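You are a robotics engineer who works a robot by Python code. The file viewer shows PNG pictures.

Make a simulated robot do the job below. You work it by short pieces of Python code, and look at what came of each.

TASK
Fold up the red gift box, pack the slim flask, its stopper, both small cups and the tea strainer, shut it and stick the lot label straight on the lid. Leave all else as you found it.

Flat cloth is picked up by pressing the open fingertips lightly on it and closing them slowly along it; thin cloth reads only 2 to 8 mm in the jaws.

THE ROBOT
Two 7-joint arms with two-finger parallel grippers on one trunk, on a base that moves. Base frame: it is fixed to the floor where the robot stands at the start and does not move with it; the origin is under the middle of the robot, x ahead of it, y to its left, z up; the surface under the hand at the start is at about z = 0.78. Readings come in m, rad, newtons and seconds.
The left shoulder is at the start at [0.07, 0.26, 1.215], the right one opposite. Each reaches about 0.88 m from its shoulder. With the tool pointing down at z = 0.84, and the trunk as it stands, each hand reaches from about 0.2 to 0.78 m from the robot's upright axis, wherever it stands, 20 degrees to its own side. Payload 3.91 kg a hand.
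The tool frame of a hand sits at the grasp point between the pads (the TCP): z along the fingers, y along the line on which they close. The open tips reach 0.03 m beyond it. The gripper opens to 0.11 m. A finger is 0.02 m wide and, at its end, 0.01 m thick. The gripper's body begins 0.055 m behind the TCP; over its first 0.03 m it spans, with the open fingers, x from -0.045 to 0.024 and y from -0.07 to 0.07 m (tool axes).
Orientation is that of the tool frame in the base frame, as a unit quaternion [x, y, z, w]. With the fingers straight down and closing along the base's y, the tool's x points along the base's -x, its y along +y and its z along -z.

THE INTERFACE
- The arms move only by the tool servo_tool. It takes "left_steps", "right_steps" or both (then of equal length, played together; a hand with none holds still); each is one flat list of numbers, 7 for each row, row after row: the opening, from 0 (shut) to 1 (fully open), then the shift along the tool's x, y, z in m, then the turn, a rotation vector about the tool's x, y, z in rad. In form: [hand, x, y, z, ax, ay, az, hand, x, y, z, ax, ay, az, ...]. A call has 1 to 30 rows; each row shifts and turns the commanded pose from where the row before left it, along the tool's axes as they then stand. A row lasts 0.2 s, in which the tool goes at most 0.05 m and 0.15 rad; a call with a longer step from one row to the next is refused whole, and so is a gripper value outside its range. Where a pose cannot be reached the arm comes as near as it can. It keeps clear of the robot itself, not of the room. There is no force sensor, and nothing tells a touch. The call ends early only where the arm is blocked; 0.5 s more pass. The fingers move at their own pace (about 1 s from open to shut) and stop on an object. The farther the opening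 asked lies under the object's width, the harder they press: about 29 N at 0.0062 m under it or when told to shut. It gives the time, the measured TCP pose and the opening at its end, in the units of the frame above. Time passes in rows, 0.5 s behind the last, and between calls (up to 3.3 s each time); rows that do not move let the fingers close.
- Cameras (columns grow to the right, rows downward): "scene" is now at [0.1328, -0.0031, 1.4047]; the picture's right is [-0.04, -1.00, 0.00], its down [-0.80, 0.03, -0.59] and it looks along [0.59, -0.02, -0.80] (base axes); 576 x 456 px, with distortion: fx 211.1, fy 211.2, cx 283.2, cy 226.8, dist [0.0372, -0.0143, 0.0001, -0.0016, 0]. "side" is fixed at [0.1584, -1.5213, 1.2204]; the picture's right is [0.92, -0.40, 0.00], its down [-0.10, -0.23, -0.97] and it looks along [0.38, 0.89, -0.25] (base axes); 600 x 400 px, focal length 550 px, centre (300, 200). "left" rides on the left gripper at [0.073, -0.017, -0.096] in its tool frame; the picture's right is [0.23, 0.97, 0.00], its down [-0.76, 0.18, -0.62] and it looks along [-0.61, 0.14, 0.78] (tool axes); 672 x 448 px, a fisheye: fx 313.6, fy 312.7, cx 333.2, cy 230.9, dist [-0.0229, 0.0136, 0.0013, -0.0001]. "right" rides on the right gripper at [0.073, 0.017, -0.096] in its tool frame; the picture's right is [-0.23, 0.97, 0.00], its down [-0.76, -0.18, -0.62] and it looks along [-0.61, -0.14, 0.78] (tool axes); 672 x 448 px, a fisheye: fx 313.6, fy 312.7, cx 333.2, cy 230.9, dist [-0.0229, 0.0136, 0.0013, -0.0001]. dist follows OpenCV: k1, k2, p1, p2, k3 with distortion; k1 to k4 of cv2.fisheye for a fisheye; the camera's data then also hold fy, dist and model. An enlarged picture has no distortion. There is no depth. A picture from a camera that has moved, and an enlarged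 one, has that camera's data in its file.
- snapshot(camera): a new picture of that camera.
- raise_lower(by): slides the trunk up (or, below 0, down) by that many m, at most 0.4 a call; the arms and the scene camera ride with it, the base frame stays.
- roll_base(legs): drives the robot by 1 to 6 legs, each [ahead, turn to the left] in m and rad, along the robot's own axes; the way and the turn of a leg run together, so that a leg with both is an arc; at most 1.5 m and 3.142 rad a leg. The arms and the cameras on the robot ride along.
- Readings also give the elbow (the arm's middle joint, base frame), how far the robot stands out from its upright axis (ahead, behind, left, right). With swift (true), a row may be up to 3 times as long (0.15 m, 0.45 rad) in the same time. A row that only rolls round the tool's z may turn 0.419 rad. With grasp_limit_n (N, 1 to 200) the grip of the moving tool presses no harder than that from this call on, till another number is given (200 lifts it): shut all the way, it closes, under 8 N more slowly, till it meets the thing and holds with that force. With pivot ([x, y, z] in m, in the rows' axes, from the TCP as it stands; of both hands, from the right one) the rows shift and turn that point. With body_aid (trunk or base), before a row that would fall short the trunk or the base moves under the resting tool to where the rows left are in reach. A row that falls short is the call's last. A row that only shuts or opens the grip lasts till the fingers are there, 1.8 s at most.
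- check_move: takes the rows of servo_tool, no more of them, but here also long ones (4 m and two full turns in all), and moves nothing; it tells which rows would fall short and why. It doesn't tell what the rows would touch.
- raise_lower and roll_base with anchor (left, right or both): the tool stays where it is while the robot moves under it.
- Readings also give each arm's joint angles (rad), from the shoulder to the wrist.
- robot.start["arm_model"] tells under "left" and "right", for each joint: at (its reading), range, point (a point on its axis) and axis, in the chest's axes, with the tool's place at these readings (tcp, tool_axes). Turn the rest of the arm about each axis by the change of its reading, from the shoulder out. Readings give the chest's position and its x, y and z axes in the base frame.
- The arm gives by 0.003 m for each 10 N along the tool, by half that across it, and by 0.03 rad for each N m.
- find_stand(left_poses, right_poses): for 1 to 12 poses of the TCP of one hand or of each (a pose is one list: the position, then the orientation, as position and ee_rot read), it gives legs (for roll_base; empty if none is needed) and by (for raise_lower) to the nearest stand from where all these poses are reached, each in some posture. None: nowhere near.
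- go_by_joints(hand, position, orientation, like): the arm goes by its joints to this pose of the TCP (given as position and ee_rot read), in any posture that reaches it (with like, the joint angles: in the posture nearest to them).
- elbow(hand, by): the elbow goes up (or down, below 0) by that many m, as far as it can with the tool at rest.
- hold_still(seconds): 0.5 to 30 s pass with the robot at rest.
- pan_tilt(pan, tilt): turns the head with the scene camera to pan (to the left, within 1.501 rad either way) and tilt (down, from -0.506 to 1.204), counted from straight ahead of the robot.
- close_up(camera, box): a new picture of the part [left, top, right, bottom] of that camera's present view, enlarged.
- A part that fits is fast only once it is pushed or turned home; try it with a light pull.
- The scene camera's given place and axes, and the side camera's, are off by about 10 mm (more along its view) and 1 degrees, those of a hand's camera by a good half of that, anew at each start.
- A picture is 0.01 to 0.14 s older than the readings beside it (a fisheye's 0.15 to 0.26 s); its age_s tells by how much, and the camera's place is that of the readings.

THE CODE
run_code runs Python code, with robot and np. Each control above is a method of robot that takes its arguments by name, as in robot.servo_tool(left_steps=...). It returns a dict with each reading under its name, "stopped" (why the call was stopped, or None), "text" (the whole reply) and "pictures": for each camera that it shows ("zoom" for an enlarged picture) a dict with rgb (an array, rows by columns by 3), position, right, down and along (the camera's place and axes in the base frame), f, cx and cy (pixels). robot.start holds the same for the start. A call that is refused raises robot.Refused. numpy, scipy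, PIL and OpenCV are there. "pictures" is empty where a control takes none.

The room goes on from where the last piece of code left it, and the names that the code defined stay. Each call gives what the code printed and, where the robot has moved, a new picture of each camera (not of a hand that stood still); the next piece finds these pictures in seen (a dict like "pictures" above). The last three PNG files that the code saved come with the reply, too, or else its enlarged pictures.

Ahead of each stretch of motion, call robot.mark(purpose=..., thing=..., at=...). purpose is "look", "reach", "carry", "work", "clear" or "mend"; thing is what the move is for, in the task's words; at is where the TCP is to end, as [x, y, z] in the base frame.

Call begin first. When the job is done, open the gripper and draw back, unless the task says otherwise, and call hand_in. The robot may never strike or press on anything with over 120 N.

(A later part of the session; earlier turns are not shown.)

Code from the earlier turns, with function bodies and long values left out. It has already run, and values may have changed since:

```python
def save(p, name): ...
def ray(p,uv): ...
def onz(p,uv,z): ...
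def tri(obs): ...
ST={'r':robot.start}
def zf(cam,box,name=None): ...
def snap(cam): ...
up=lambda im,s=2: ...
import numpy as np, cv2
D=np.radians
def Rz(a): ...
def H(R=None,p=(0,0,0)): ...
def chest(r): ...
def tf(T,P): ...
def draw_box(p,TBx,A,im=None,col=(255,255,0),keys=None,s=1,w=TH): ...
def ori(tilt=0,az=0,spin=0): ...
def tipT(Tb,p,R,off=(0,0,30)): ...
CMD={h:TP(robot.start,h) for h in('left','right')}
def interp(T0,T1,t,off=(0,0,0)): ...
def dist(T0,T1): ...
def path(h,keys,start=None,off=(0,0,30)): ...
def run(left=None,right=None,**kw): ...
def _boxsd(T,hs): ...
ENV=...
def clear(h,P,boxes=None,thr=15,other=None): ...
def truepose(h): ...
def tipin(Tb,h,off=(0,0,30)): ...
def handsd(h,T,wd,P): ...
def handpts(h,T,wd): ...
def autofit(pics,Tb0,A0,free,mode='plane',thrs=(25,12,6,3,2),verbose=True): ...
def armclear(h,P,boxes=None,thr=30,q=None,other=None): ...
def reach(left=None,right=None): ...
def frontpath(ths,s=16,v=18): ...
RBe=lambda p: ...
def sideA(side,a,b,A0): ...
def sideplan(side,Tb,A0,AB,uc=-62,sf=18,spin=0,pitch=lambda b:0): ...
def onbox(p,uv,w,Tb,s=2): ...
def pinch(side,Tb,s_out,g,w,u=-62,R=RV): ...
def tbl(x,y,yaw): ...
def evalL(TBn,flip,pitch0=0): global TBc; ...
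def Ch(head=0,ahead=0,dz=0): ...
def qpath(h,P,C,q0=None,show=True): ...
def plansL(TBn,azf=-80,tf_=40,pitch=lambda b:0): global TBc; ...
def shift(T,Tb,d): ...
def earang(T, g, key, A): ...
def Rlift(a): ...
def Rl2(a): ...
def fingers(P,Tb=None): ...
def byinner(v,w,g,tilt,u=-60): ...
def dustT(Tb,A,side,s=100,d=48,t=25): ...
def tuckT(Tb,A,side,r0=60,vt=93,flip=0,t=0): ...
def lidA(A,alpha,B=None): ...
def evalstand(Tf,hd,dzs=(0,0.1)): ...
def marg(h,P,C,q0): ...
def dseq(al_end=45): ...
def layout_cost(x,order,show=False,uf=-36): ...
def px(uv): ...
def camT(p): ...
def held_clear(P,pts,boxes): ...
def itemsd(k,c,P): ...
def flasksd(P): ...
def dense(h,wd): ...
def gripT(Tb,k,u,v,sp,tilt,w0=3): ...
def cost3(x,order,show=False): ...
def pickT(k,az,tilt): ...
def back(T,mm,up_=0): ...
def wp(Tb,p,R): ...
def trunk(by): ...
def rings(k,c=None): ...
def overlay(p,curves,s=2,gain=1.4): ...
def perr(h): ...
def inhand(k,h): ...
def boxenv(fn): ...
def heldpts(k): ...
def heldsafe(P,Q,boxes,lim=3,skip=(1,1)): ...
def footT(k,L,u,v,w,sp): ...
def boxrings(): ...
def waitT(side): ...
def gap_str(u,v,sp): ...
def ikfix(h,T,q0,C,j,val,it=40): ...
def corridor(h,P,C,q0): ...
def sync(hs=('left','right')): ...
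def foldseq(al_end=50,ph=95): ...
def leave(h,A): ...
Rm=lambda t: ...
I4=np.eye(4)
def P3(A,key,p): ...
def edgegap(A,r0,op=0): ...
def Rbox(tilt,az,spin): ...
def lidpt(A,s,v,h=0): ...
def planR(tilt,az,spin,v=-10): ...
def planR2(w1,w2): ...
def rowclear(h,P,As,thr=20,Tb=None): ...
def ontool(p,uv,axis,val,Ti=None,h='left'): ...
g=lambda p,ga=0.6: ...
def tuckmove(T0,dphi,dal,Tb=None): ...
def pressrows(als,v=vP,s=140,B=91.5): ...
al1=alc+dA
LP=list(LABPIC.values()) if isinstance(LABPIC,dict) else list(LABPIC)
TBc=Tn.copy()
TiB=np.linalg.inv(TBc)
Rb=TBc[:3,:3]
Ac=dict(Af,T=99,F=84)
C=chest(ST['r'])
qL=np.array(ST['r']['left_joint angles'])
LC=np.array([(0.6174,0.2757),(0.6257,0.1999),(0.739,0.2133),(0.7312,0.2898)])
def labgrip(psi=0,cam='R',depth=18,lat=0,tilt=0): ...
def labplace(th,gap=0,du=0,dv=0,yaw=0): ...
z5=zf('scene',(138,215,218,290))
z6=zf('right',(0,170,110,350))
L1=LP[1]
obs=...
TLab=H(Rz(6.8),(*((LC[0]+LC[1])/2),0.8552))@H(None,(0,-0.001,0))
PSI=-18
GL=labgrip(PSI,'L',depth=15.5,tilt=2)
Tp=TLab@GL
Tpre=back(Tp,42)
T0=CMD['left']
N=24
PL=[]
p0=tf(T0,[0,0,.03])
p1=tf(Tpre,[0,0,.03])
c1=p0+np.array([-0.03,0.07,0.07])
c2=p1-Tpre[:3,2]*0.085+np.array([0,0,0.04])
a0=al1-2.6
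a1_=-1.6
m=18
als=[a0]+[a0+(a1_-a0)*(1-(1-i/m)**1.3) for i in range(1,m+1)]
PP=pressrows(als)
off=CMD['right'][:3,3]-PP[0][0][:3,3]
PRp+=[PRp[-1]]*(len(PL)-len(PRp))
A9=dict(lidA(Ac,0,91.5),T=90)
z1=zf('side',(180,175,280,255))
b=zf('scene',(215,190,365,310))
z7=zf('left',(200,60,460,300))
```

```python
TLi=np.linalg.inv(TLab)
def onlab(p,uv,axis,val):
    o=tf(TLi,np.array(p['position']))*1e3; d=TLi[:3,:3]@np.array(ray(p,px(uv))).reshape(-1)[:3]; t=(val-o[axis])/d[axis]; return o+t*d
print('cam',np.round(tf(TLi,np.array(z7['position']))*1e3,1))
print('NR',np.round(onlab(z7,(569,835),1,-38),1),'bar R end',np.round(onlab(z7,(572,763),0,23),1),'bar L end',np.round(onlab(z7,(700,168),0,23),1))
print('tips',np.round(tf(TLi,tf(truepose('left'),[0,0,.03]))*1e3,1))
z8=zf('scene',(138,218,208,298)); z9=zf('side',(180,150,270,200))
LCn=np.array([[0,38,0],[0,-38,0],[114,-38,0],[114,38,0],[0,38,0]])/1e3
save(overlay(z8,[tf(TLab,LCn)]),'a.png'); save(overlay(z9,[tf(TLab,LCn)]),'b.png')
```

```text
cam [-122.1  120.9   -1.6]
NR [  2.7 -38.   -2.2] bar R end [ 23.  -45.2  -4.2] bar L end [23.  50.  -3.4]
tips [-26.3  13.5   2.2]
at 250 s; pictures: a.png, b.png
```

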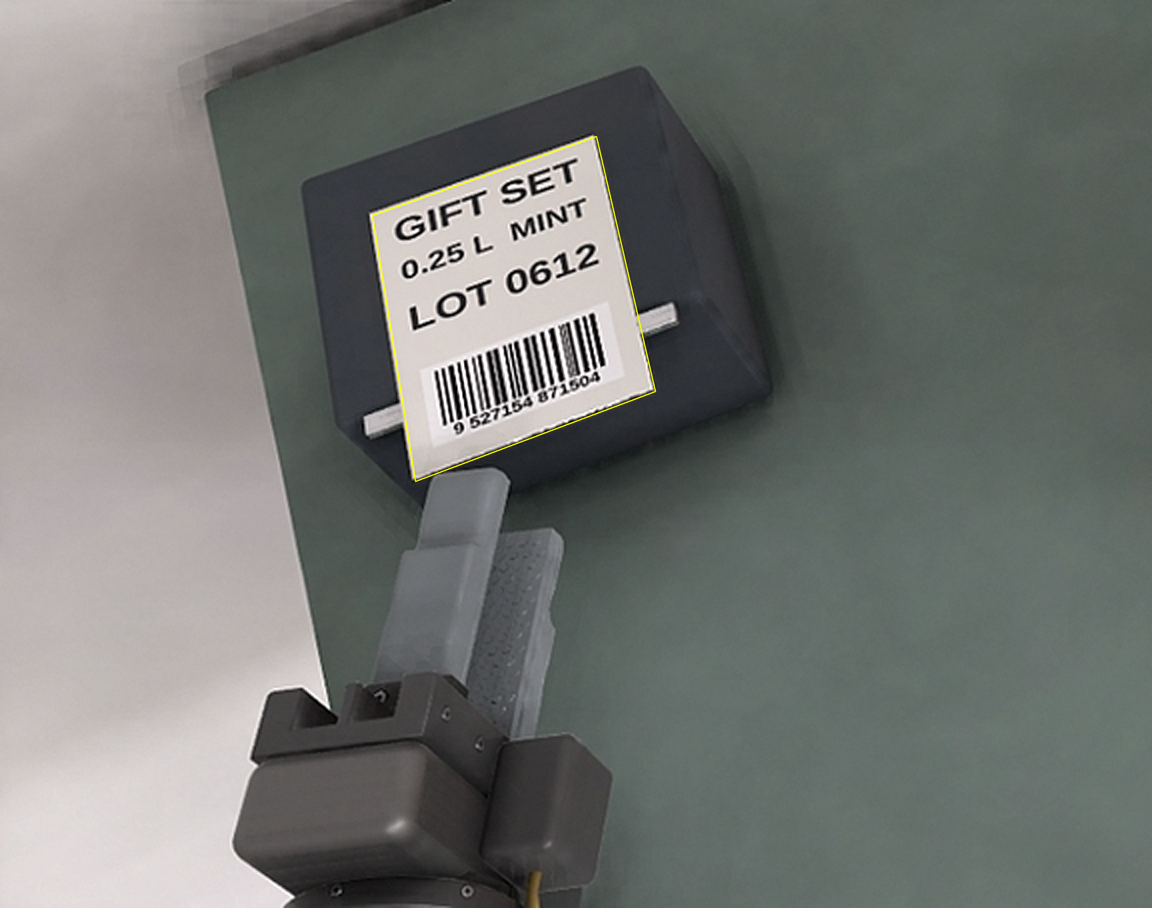

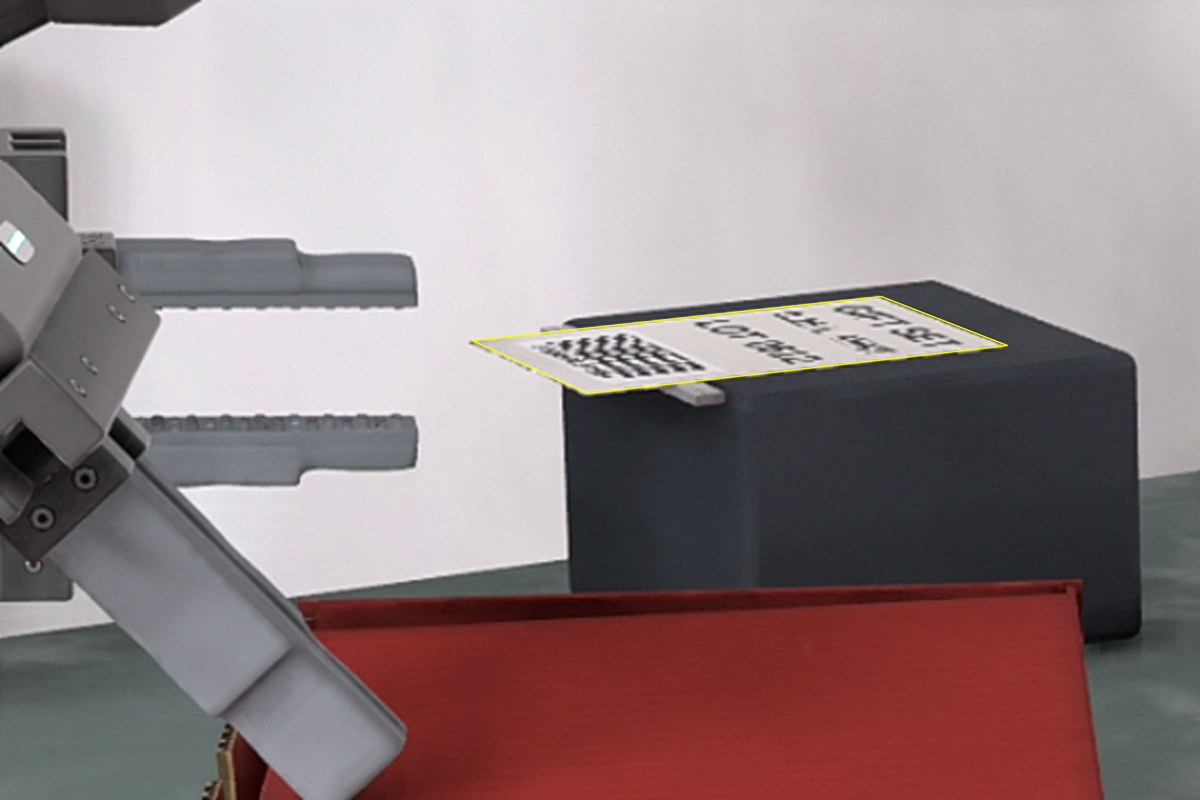

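```python
sync(('left',))
TLab=TLab@H(None,(0.001,0.0005,-0.0006)); TLi=np.linalg.inv(TLab)
GL=labgrip(PSI,'L',depth=16,tilt=2); Tp=TLab@GL
Pin=path('left',[(back(Tp,8),0.2,-3),(Tp,0.16,-1)])+[(Tp,0)]
reach(Pin,None)
robot.mark(purpose='reach',thing='lot label',at=[float(x) for x in Tp[:3,3]])
r=run(Pin,None)
print('tips',np.round(tf(TLi,tf(truepose('left'),[0,0,.03]))*1e3,1))
z8=zf('scene',(138,218,208,298)); z9=zf('side',(190,150,280,200)); z7=zf('left',(230,60,430,260))
save(overlay(z8,[tf(TLab,LCn)]),'a.png'); save(up(g(z9,0.8),2),'b.png'); save(up(g(z7,0.7),2),'c.png')
```

```text
left resync [-1.9  0.2  1.1] 0.62
5 rows: every row is in reach
t=252.1 stopped=None chest z 1.372
 left pos [0.6104 0.2448 0.8554] err(mm) [ 1.3 -0.3 -0.2] rot(deg) [-0.1 -0.5  0.1] w 0.0000 q [-0.1   0.41 -0.35  1.27  0.5   0.3  -1.  ] elbow [0.18 0.36 1.02]
 right pos [ 0.4574 -0.1791  0.8889] err(mm) [-0.2  0.1  1.3] rot(deg) [-0.1  0.2  0.3] w 0.0000 q [ 0.86  0.23 -1.62  1.66 -0.72 -1.4  -0.81] elbow [ 0.24 -0.41  1.13]
tips [15.2  0.3  1.8]
at 252 s; pictures: scene, left, side, a.png, b.png, c.png
```

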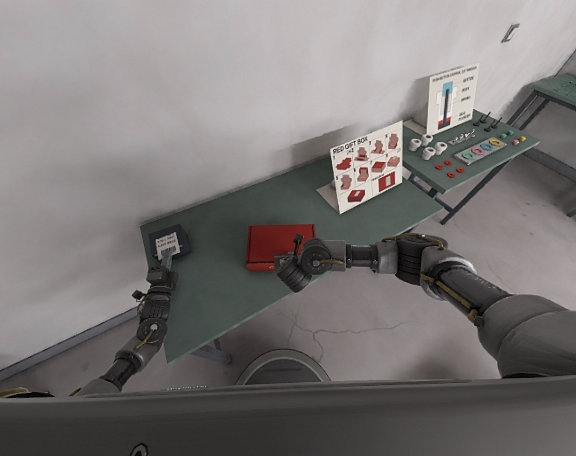

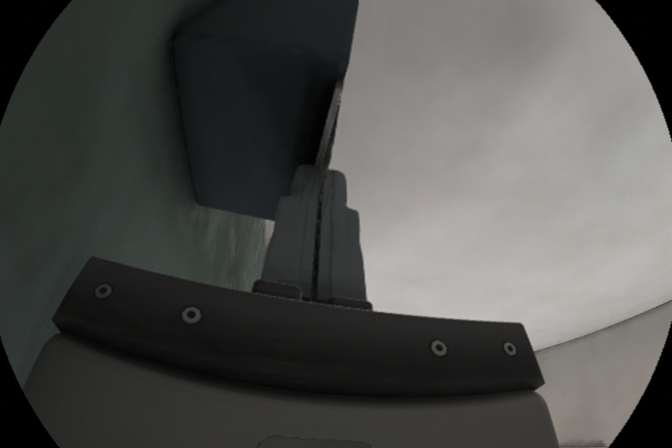

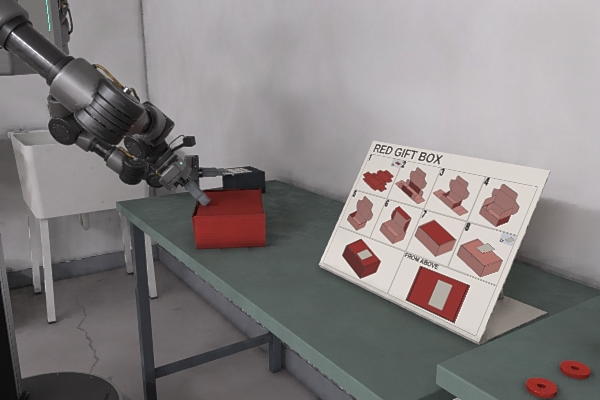

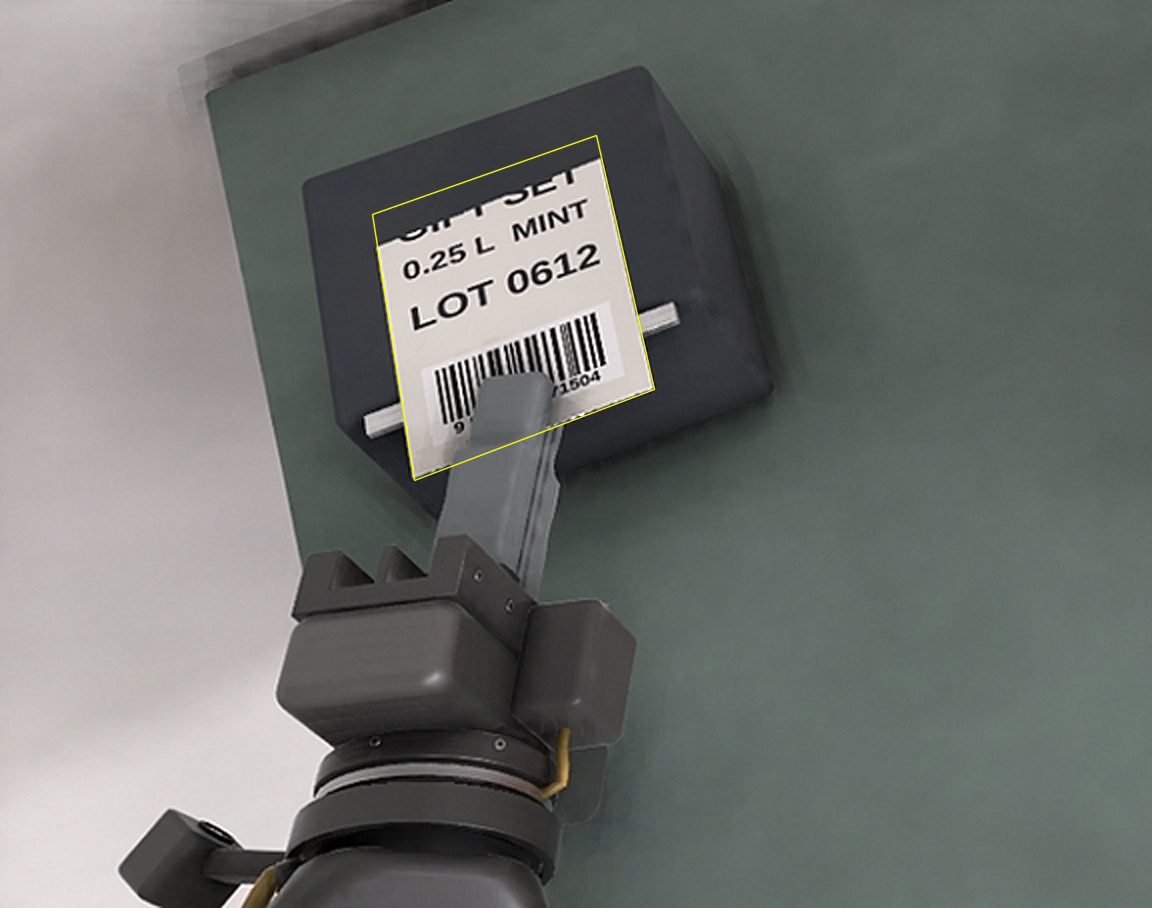

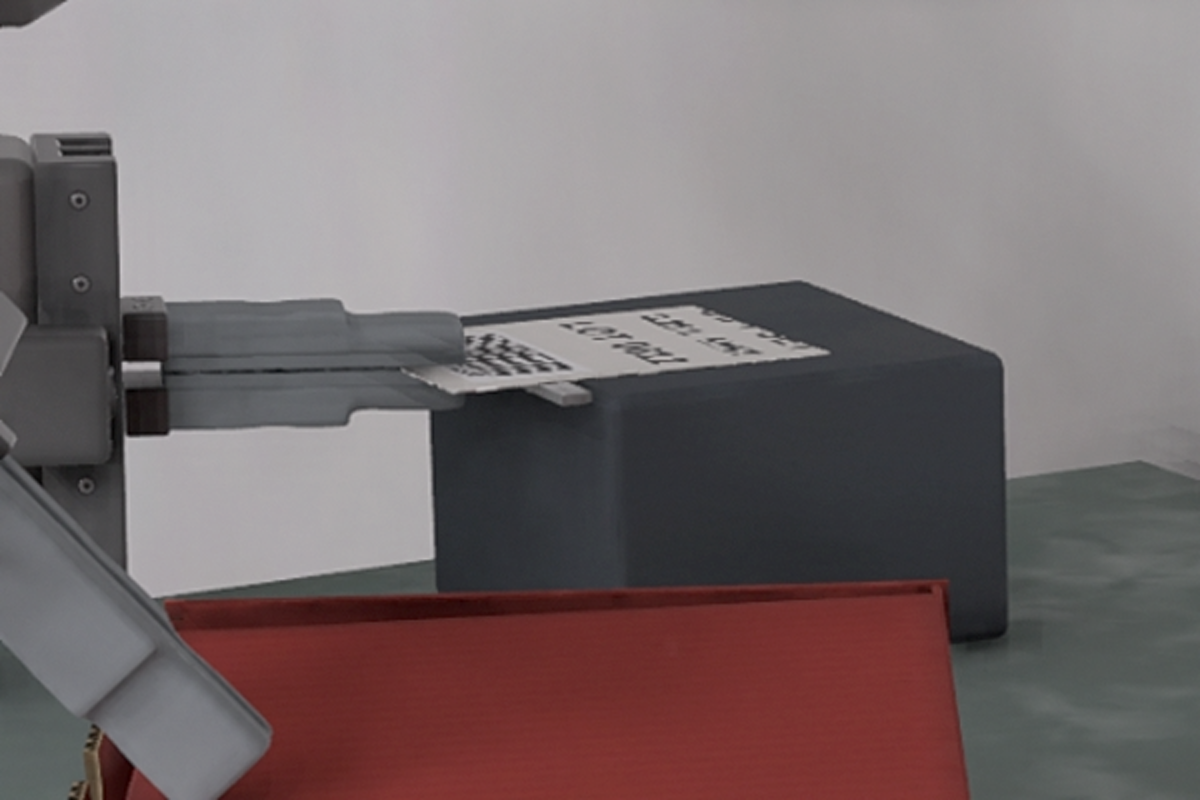

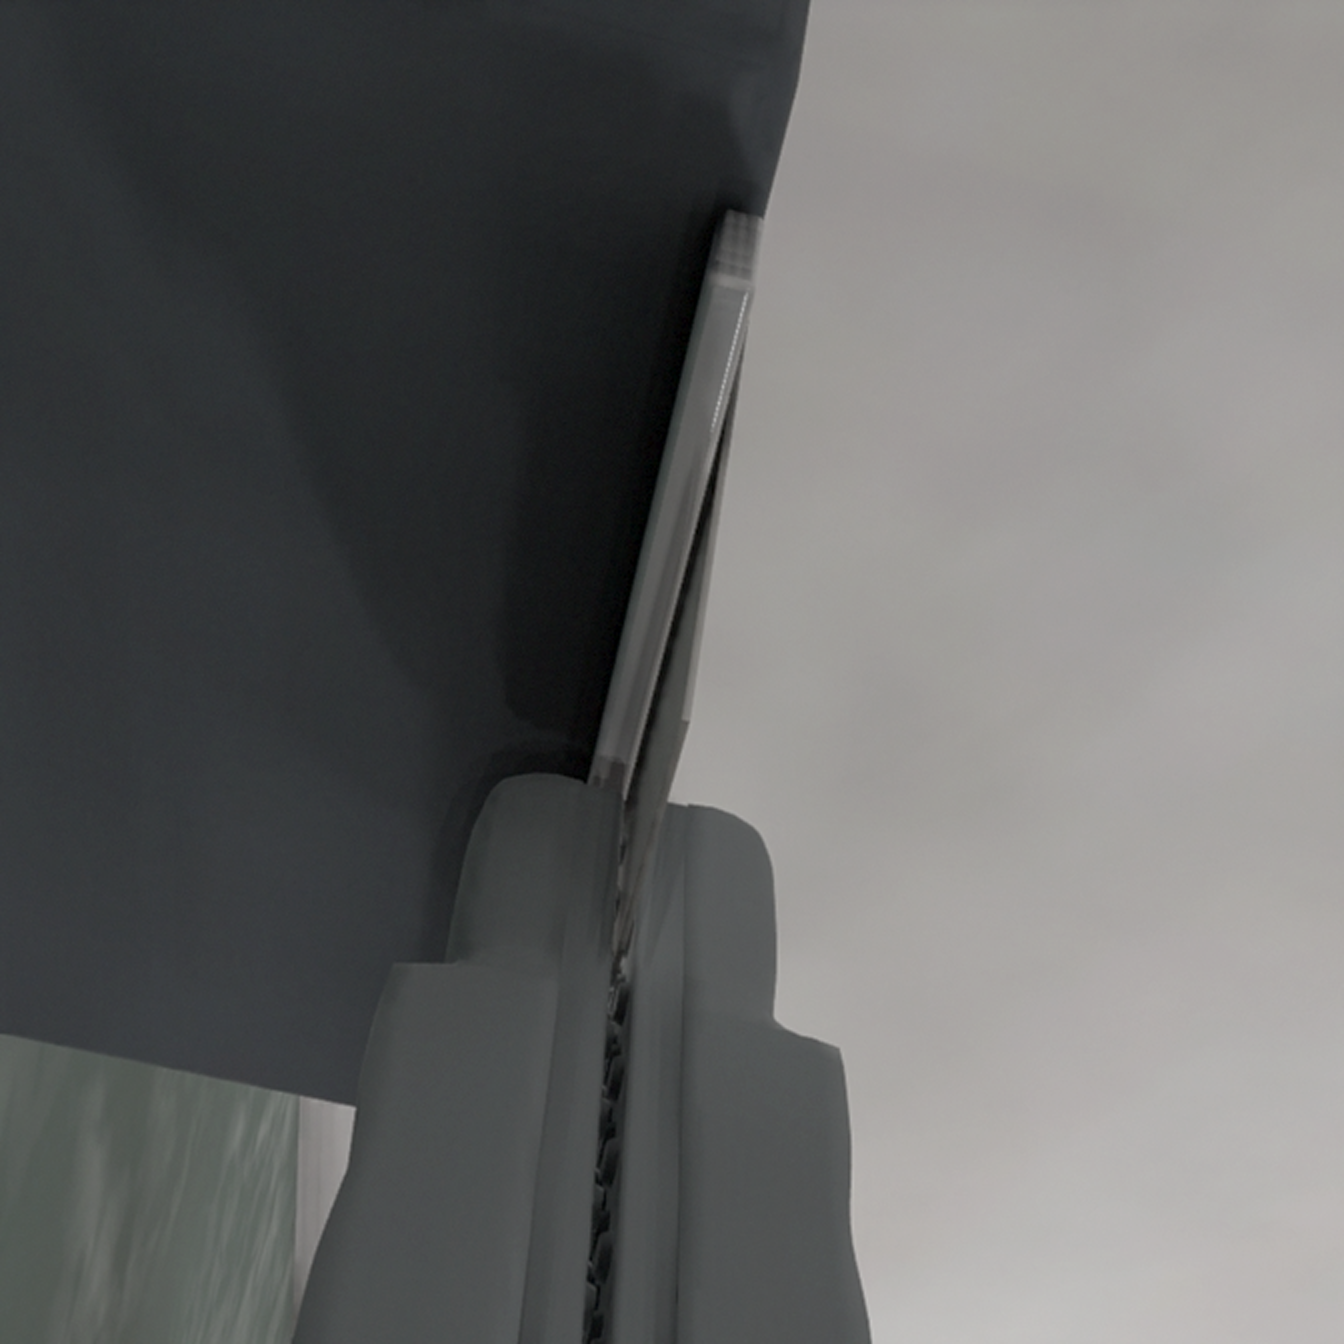

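```python
C=chest(ST['r']); qR=np.array(ST['r']['right_joint angles']); qL=np.array(ST['r']['left_joint angles'])
byaw=np.degrees(np.arctan2(Rb[1,0],Rb[0,0])); print(byaw)
Tq=labplace(8.5)@labgrip(PSI,'L',depth=16,tilt=0)
for tilt,daz in [(42,0),(35,0),(30,0),(25,0),(30,20),(25,25)]:
    R=ori(tilt,byaw+daz,180+byaw+daz); dw=10*np.sin(D(tilt)); du=10*np.cos(D(tilt))
    P=path('right',[(shift(CMD['right'],TBc,(0,0,22)),0,-3),(wp(TBc,(50,0,135),R),0,20),(wp(TBc,(48+du,0,85+dw),R),0,15),(wp(TBc,(-45+du,0,83+dw),R),0,15)])
    print(tilt,daz); qpath('right',P,C,qR)
    Tw=wp(TBc,(48+du,0,85+dw),R)
    a_=np.vstack([v for v in handpts('right',Tw,0).values()]) if isinstance(handpts('right',Tw,0),dict) else handpts('right',Tw,0)
    sd=handsd('left',Tq,0,a_); print('   hand-hand',{k:round(float(np.min(v))*1e3,1) for k,v in sd.items()} if isinstance(sd,dict) else np.min(sd)*1e3)
```

```text
-17.93594283496807
42 0
   err 0.0000 margin [1.95 0.5  0.96 0.8  0.67 0.55 1.97] q0 [ 0.84  0.23 -1.58  1.68 -0.74 -1.41 -0.82] q1 [ 0.85  0.16 -1.58  1.56 -0.6  -1.37 -0.96]
   hand-hand {'f+': 17.4, 'f-': 27.4, 'body': 41.9, 'cam': 114.5, 'wrist': 80.5}
35 0
   err 0.0000 margin [1.89 0.48 0.98 0.8  0.55 0.55 1.86] q0 [ 0.84  0.23 -1.58  1.68 -0.74 -1.41 -0.82] q1 [ 0.74  0.14 -1.3   1.51 -0.82 -1.35 -1.03]
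   hand-hand {'f+': 28.0, 'f-': 38.0, 'body': 58.2, 'cam': 126.7, 'wrist': 104.7}
30 0
   err 0.0000 margin [1.82 0.44 0.98 0.8  0.44 0.55 1.77] q0 [ 0.84  0.23 -1.58  1.68 -0.74 -1.41 -0.82] q1 [ 0.67  0.1  -1.1   1.46 -0.96 -1.36 -1.08]
   hand-hand {'f+': 35.5, 'f-': 45.4, 'body': 65.6, 'cam': 136.4, 'wrist': 113.5}
25 0
   err 0.0000 margin [1.77 0.38 0.98 0.8  0.35 0.55 1.69] q0 [ 0.84  0.23 -1.58  1.68 -0.74 -1.41 -0.82] q1 [ 0.62  0.03 -0.91  1.39 -1.1  -1.39 -1.13]
   hand-hand {'f+': 43.0, 'f-': 52.8, 'body': 74.5, 'cam': 146.5, 'wrist': 123.1}
30 20
   err 0.0000 margin [1.95 0.54 0.98 0.8  0.5  0.55 1.63] q0 [ 0.84  0.23 -1.58  1.68 -0.74 -1.41 -0.82] q1 [ 0.84  0.22 -1.37  1.54 -0.9  -1.04 -1.18]
   hand-hand {'f+': 35.7, 'f-': 45.5, 'body': 68.1, 'cam': 141.2, 'wrist': 117.5}
25 25
   err 0.0000 margin [1.95 0.51 0.98 0.8  0.39 0.55 1.54] q0 [ 0.84  0.23 -1.58  1.68 -0.74 -1.41 -0.82] q1 [ 0.86  0.19 -1.3   1.47 -1.05 -0.94 -1.21]
   hand-hand {'f+': 44.0, 'f-': 53.6, 'body': 77.3, 'cam': 148.1, 'wrist': 126.5}
at 252 s; pictures: none, as the robot has not moved
```

```python
RW=ori(28,byaw,180+byaw)
T0=CMD['left']; 
PLp=[(shift(T0,TLab,d),0) for d in [(-1.5,0,2),(-4.5,0,4.5),(-9,0,8),(-15,0,12),(-23,0,17),(-32,0,23)]]
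Tr0=CMD['right']
PRl=[(shift(Tr0,TBc,d),0) for d in [(0,0,2),(0.5,0,5),(1.5,0,9),(3,0,14),(6,0,19),(10,0,25)]]
robot.mark(purpose='carry',thing='lot label',at=[float(x) for x in PLp[-1][0][:3,3]])
r=run(PLp,PRl)
print('tips',np.round(tf(TLi,tf(truepose('left'),[0,0,.03]))*1e3,1),np.round(perr('left')*1e3,1))
z8=zf('scene',(132,218,208,302)); z9=zf('side',(175,145,285,255)); z7=zf('left',(200,0,460,260))
save(overlay(z8,[tf(TLab,LCn)]),'a.png'); save(up(g(z9,0.7),2),'b.png'); save(up(g(z7,0.7),2),'c.png')
```

```text
t=253.8 stopped=None chest z 1.372
 left pos [0.5789 0.24   0.8776] err(mm) [ 1.6 -1.4 -1. ] rot(deg) [-0.  -0.   0.2] w 0.0000 q [-0.21  0.44 -0.35  1.46  0.53  0.21 -1.04] elbow [0.15 0.38 1.03]
 right pos [ 0.4667 -0.1836  0.9132] err(mm) [-0.4 -1.3  0.6] rot(deg) [-0.1  0.3  0.3] w 0.0000 q [ 0.8   0.24 -1.44  1.7  -0.83 -1.44 -0.87] elbow [ 0.23 -0.41  1.11]
tips [-15.4  -1.3  23.5] [ 0.8 -1.3  0.6]
at 254 s; pictures: scene, right, left, side, a.png, b.png, c.png
```

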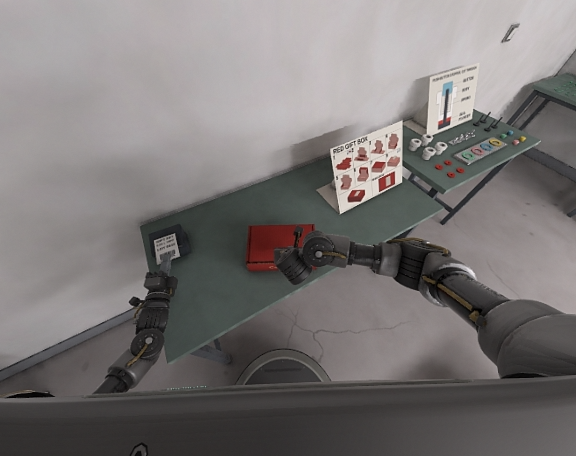

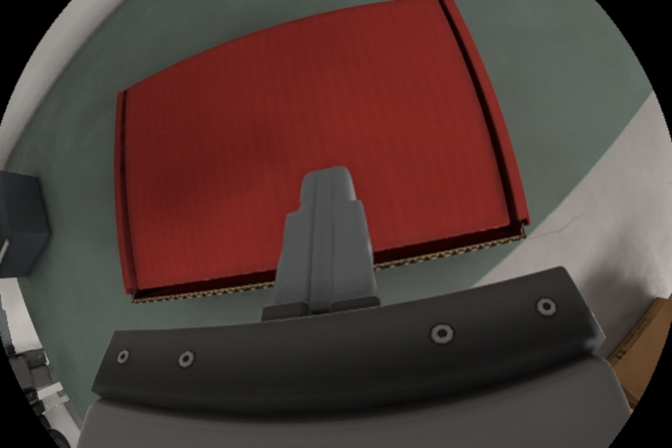

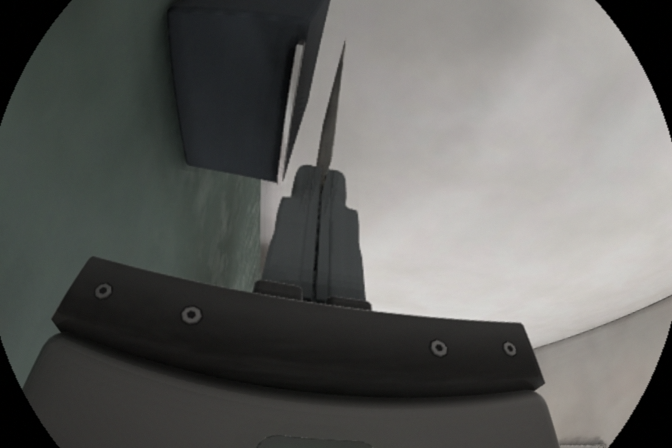

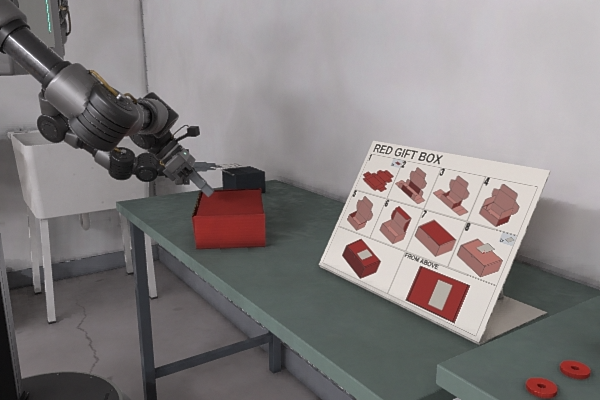

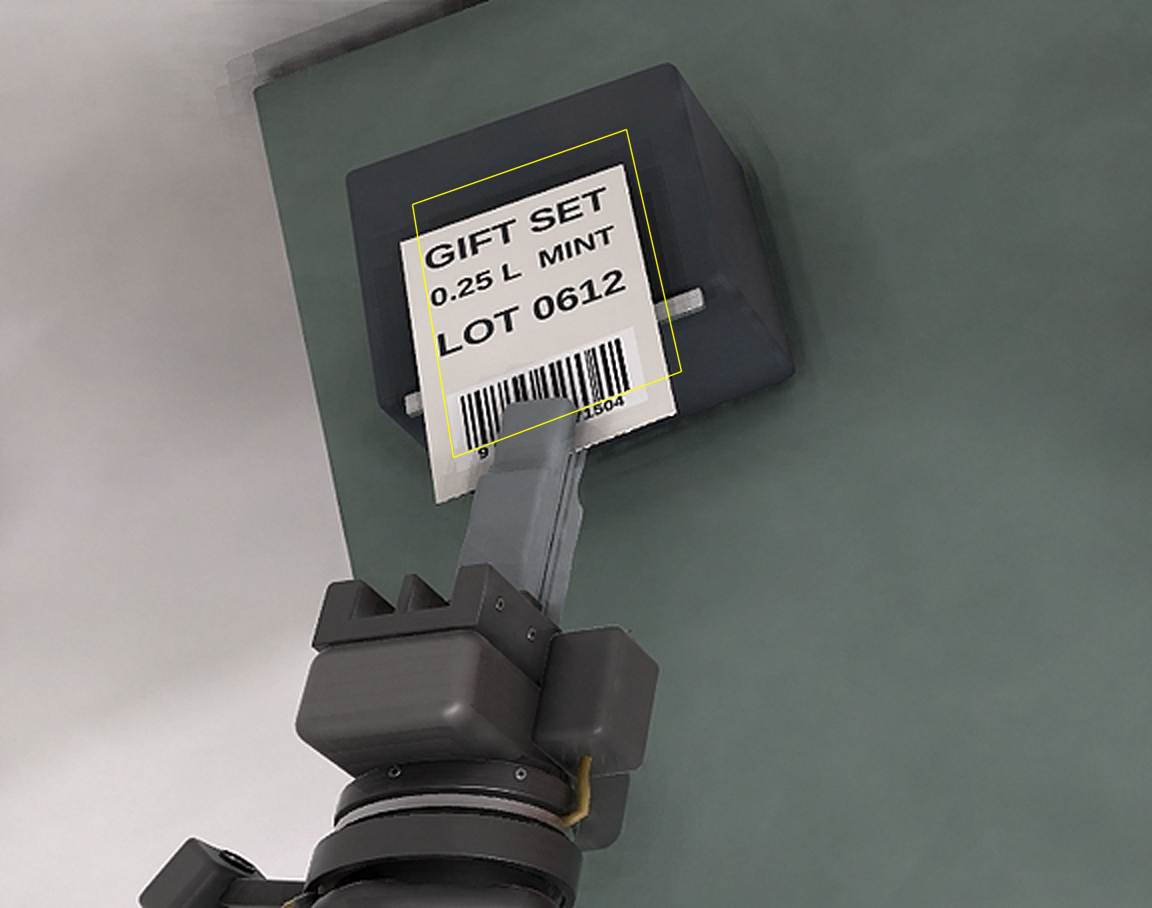

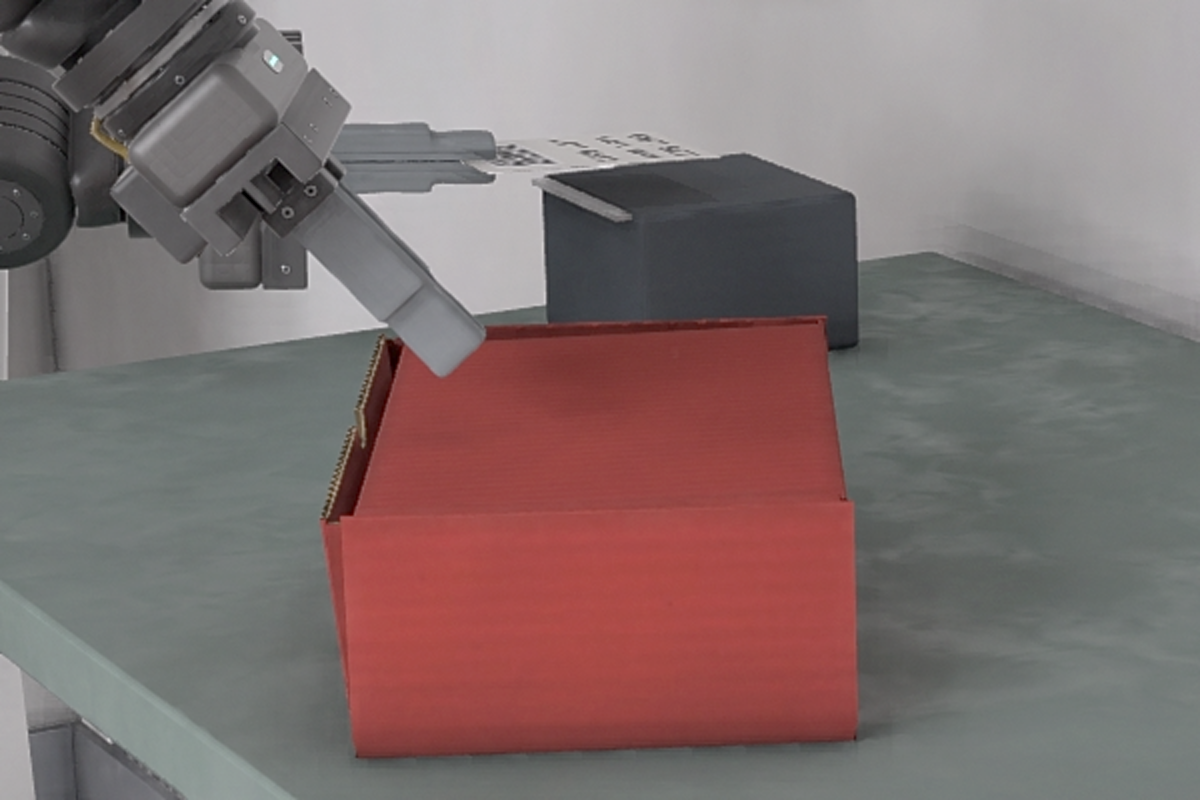

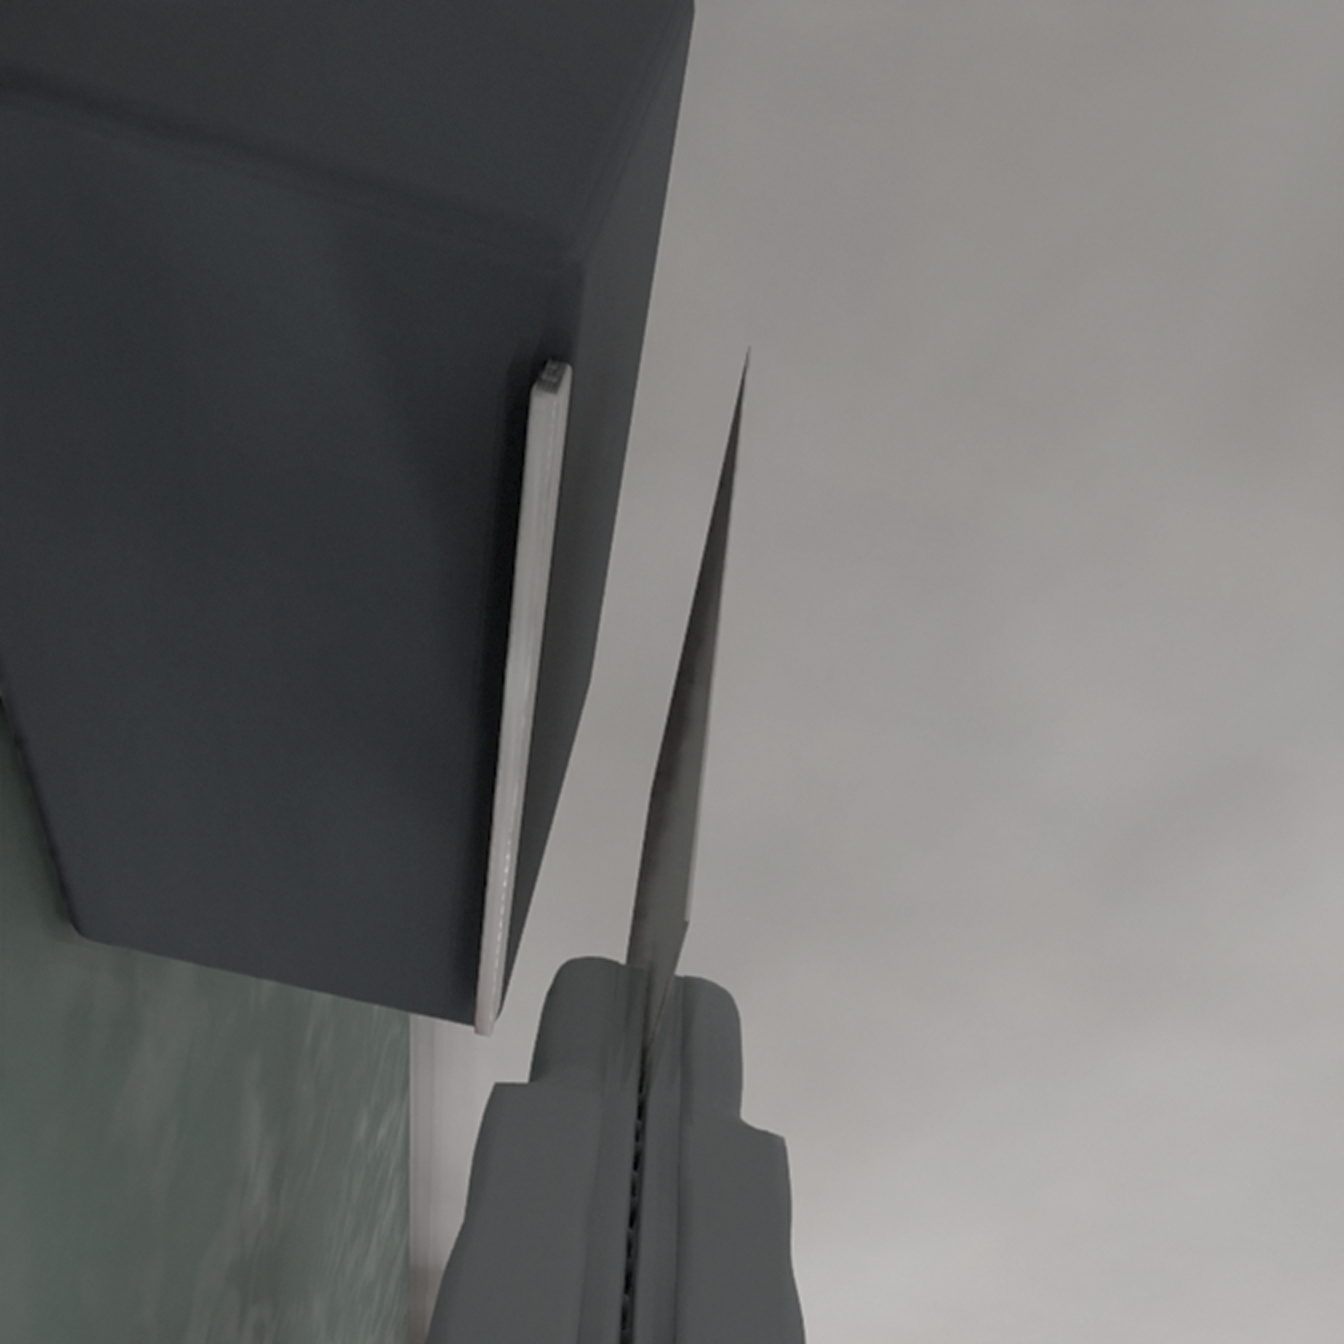

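```python
sync()
Tl=truepose('left'); Ti=np.linalg.inv(Tl)
Qs=np.array([ontool(z8,uv,1,0.0,Ti) for uv in [(437,503),(676,412),(623,165),(400,243)]]); print(np.round(Qs,1))
Gi=np.linalg.inv(labgrip(PSI,'L',depth=16,tilt=0)); Ql=np.array([tf(np.linalg.inv(Gi),q/1e3)*1e3 for q in Qs]); print('in the planned label frame\n',np.round(Ql,1))
print('yaw',np.degrees(np.arctan2((Ql[2]+Ql[3]-Ql[0]-Ql[1])[1],(Ql[2]+Ql[3]-Ql[0]-Ql[1])[0])),np.degrees(np.arctan2(-(Ql[0]+Ql[3]-Ql[1]-Ql[2])[0],(Ql[0]+Ql[3]-Ql[1]-Ql[2])[1])),'centre',Ql.mean(0))
print('left cam',[np.round(tf(np.linalg.inv(Gi),ontool(z7,uv,2,zz,Ti)/1e3)*1e3,1) for uv,zz in [((689,921),Qs[0][2]),((749,347),Qs[3][2])]])
a=zf('side',(175,165,285,260)); b=zf('scene',(225,205,345,295)); rr=snap('right')
Tn,A10=autofit([a,b,rr],TBc,dict(lidA(Ac,-1,91.5),T=90,F=85),['F'],'plane',thrs=(6,3,2))
print(np.round(tf(TiB,Tn[:3,3])*1e3,1),np.degrees(np.arctan2(Tn[1,0],Tn[0,0])))
ks=['lid','F','ML','MR']
save(draw_box(rr,Tn,A10,s=2,keys=ks,w=0.0),'a.png'); save(draw_box(b,Tn,A10,s=2,keys=ks,w=0.0),'b.png'); save(draw_box(a,Tn,A10,s=2,keys=ks+['SR'],w=0.0),'c.png')
```

```text
left resync [ 0.8 -1.3  0.6] 0.26
right resync [0.2 0.9 1.5] 0.28
[[ 30.2   0.    2.1]
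 [-41.8   0.   25.3]
 [ -7.1   0.  133. ]
 [ 65.4   0.  110. ]]
in the planned label frame
 [[ -1.2  37.3   0. ]
 [ -1.4 -38.3   0. ]
 [111.8 -38.6   0. ]
 [112.3  37.5   0. ]]
yaw -0.03127083781847782 -0.29723934354784515 centre [55.3629 -0.529   0.    ]
left cam [array([-1.5, 36.3,  0.5]), array([112. ,  36.7,  -0. ])]
n 451 rms 0.82 table frame [168.2  -3.7 778.8] ypr [-27.78   0.     0.  ] {'B': 91.5, 'lid': 89.5, 'F': 83.4, 'FR': 90.0, 'BR': 90.0, 'SR': 90.0, 'MR': 90.0, 'IR': 90.0, 'FL': 90.0, 'BL': 90.0, 'SL': 90.0, 'ML': 90.0, 'IL': 90.0, 'DL': 89.0, 'DR': 89.0, 'T': 90.0}
[ 1.7 -0.1  0. ] -17.627886305267392
at 254 s; pictures: a.png, b.png, c.png
```

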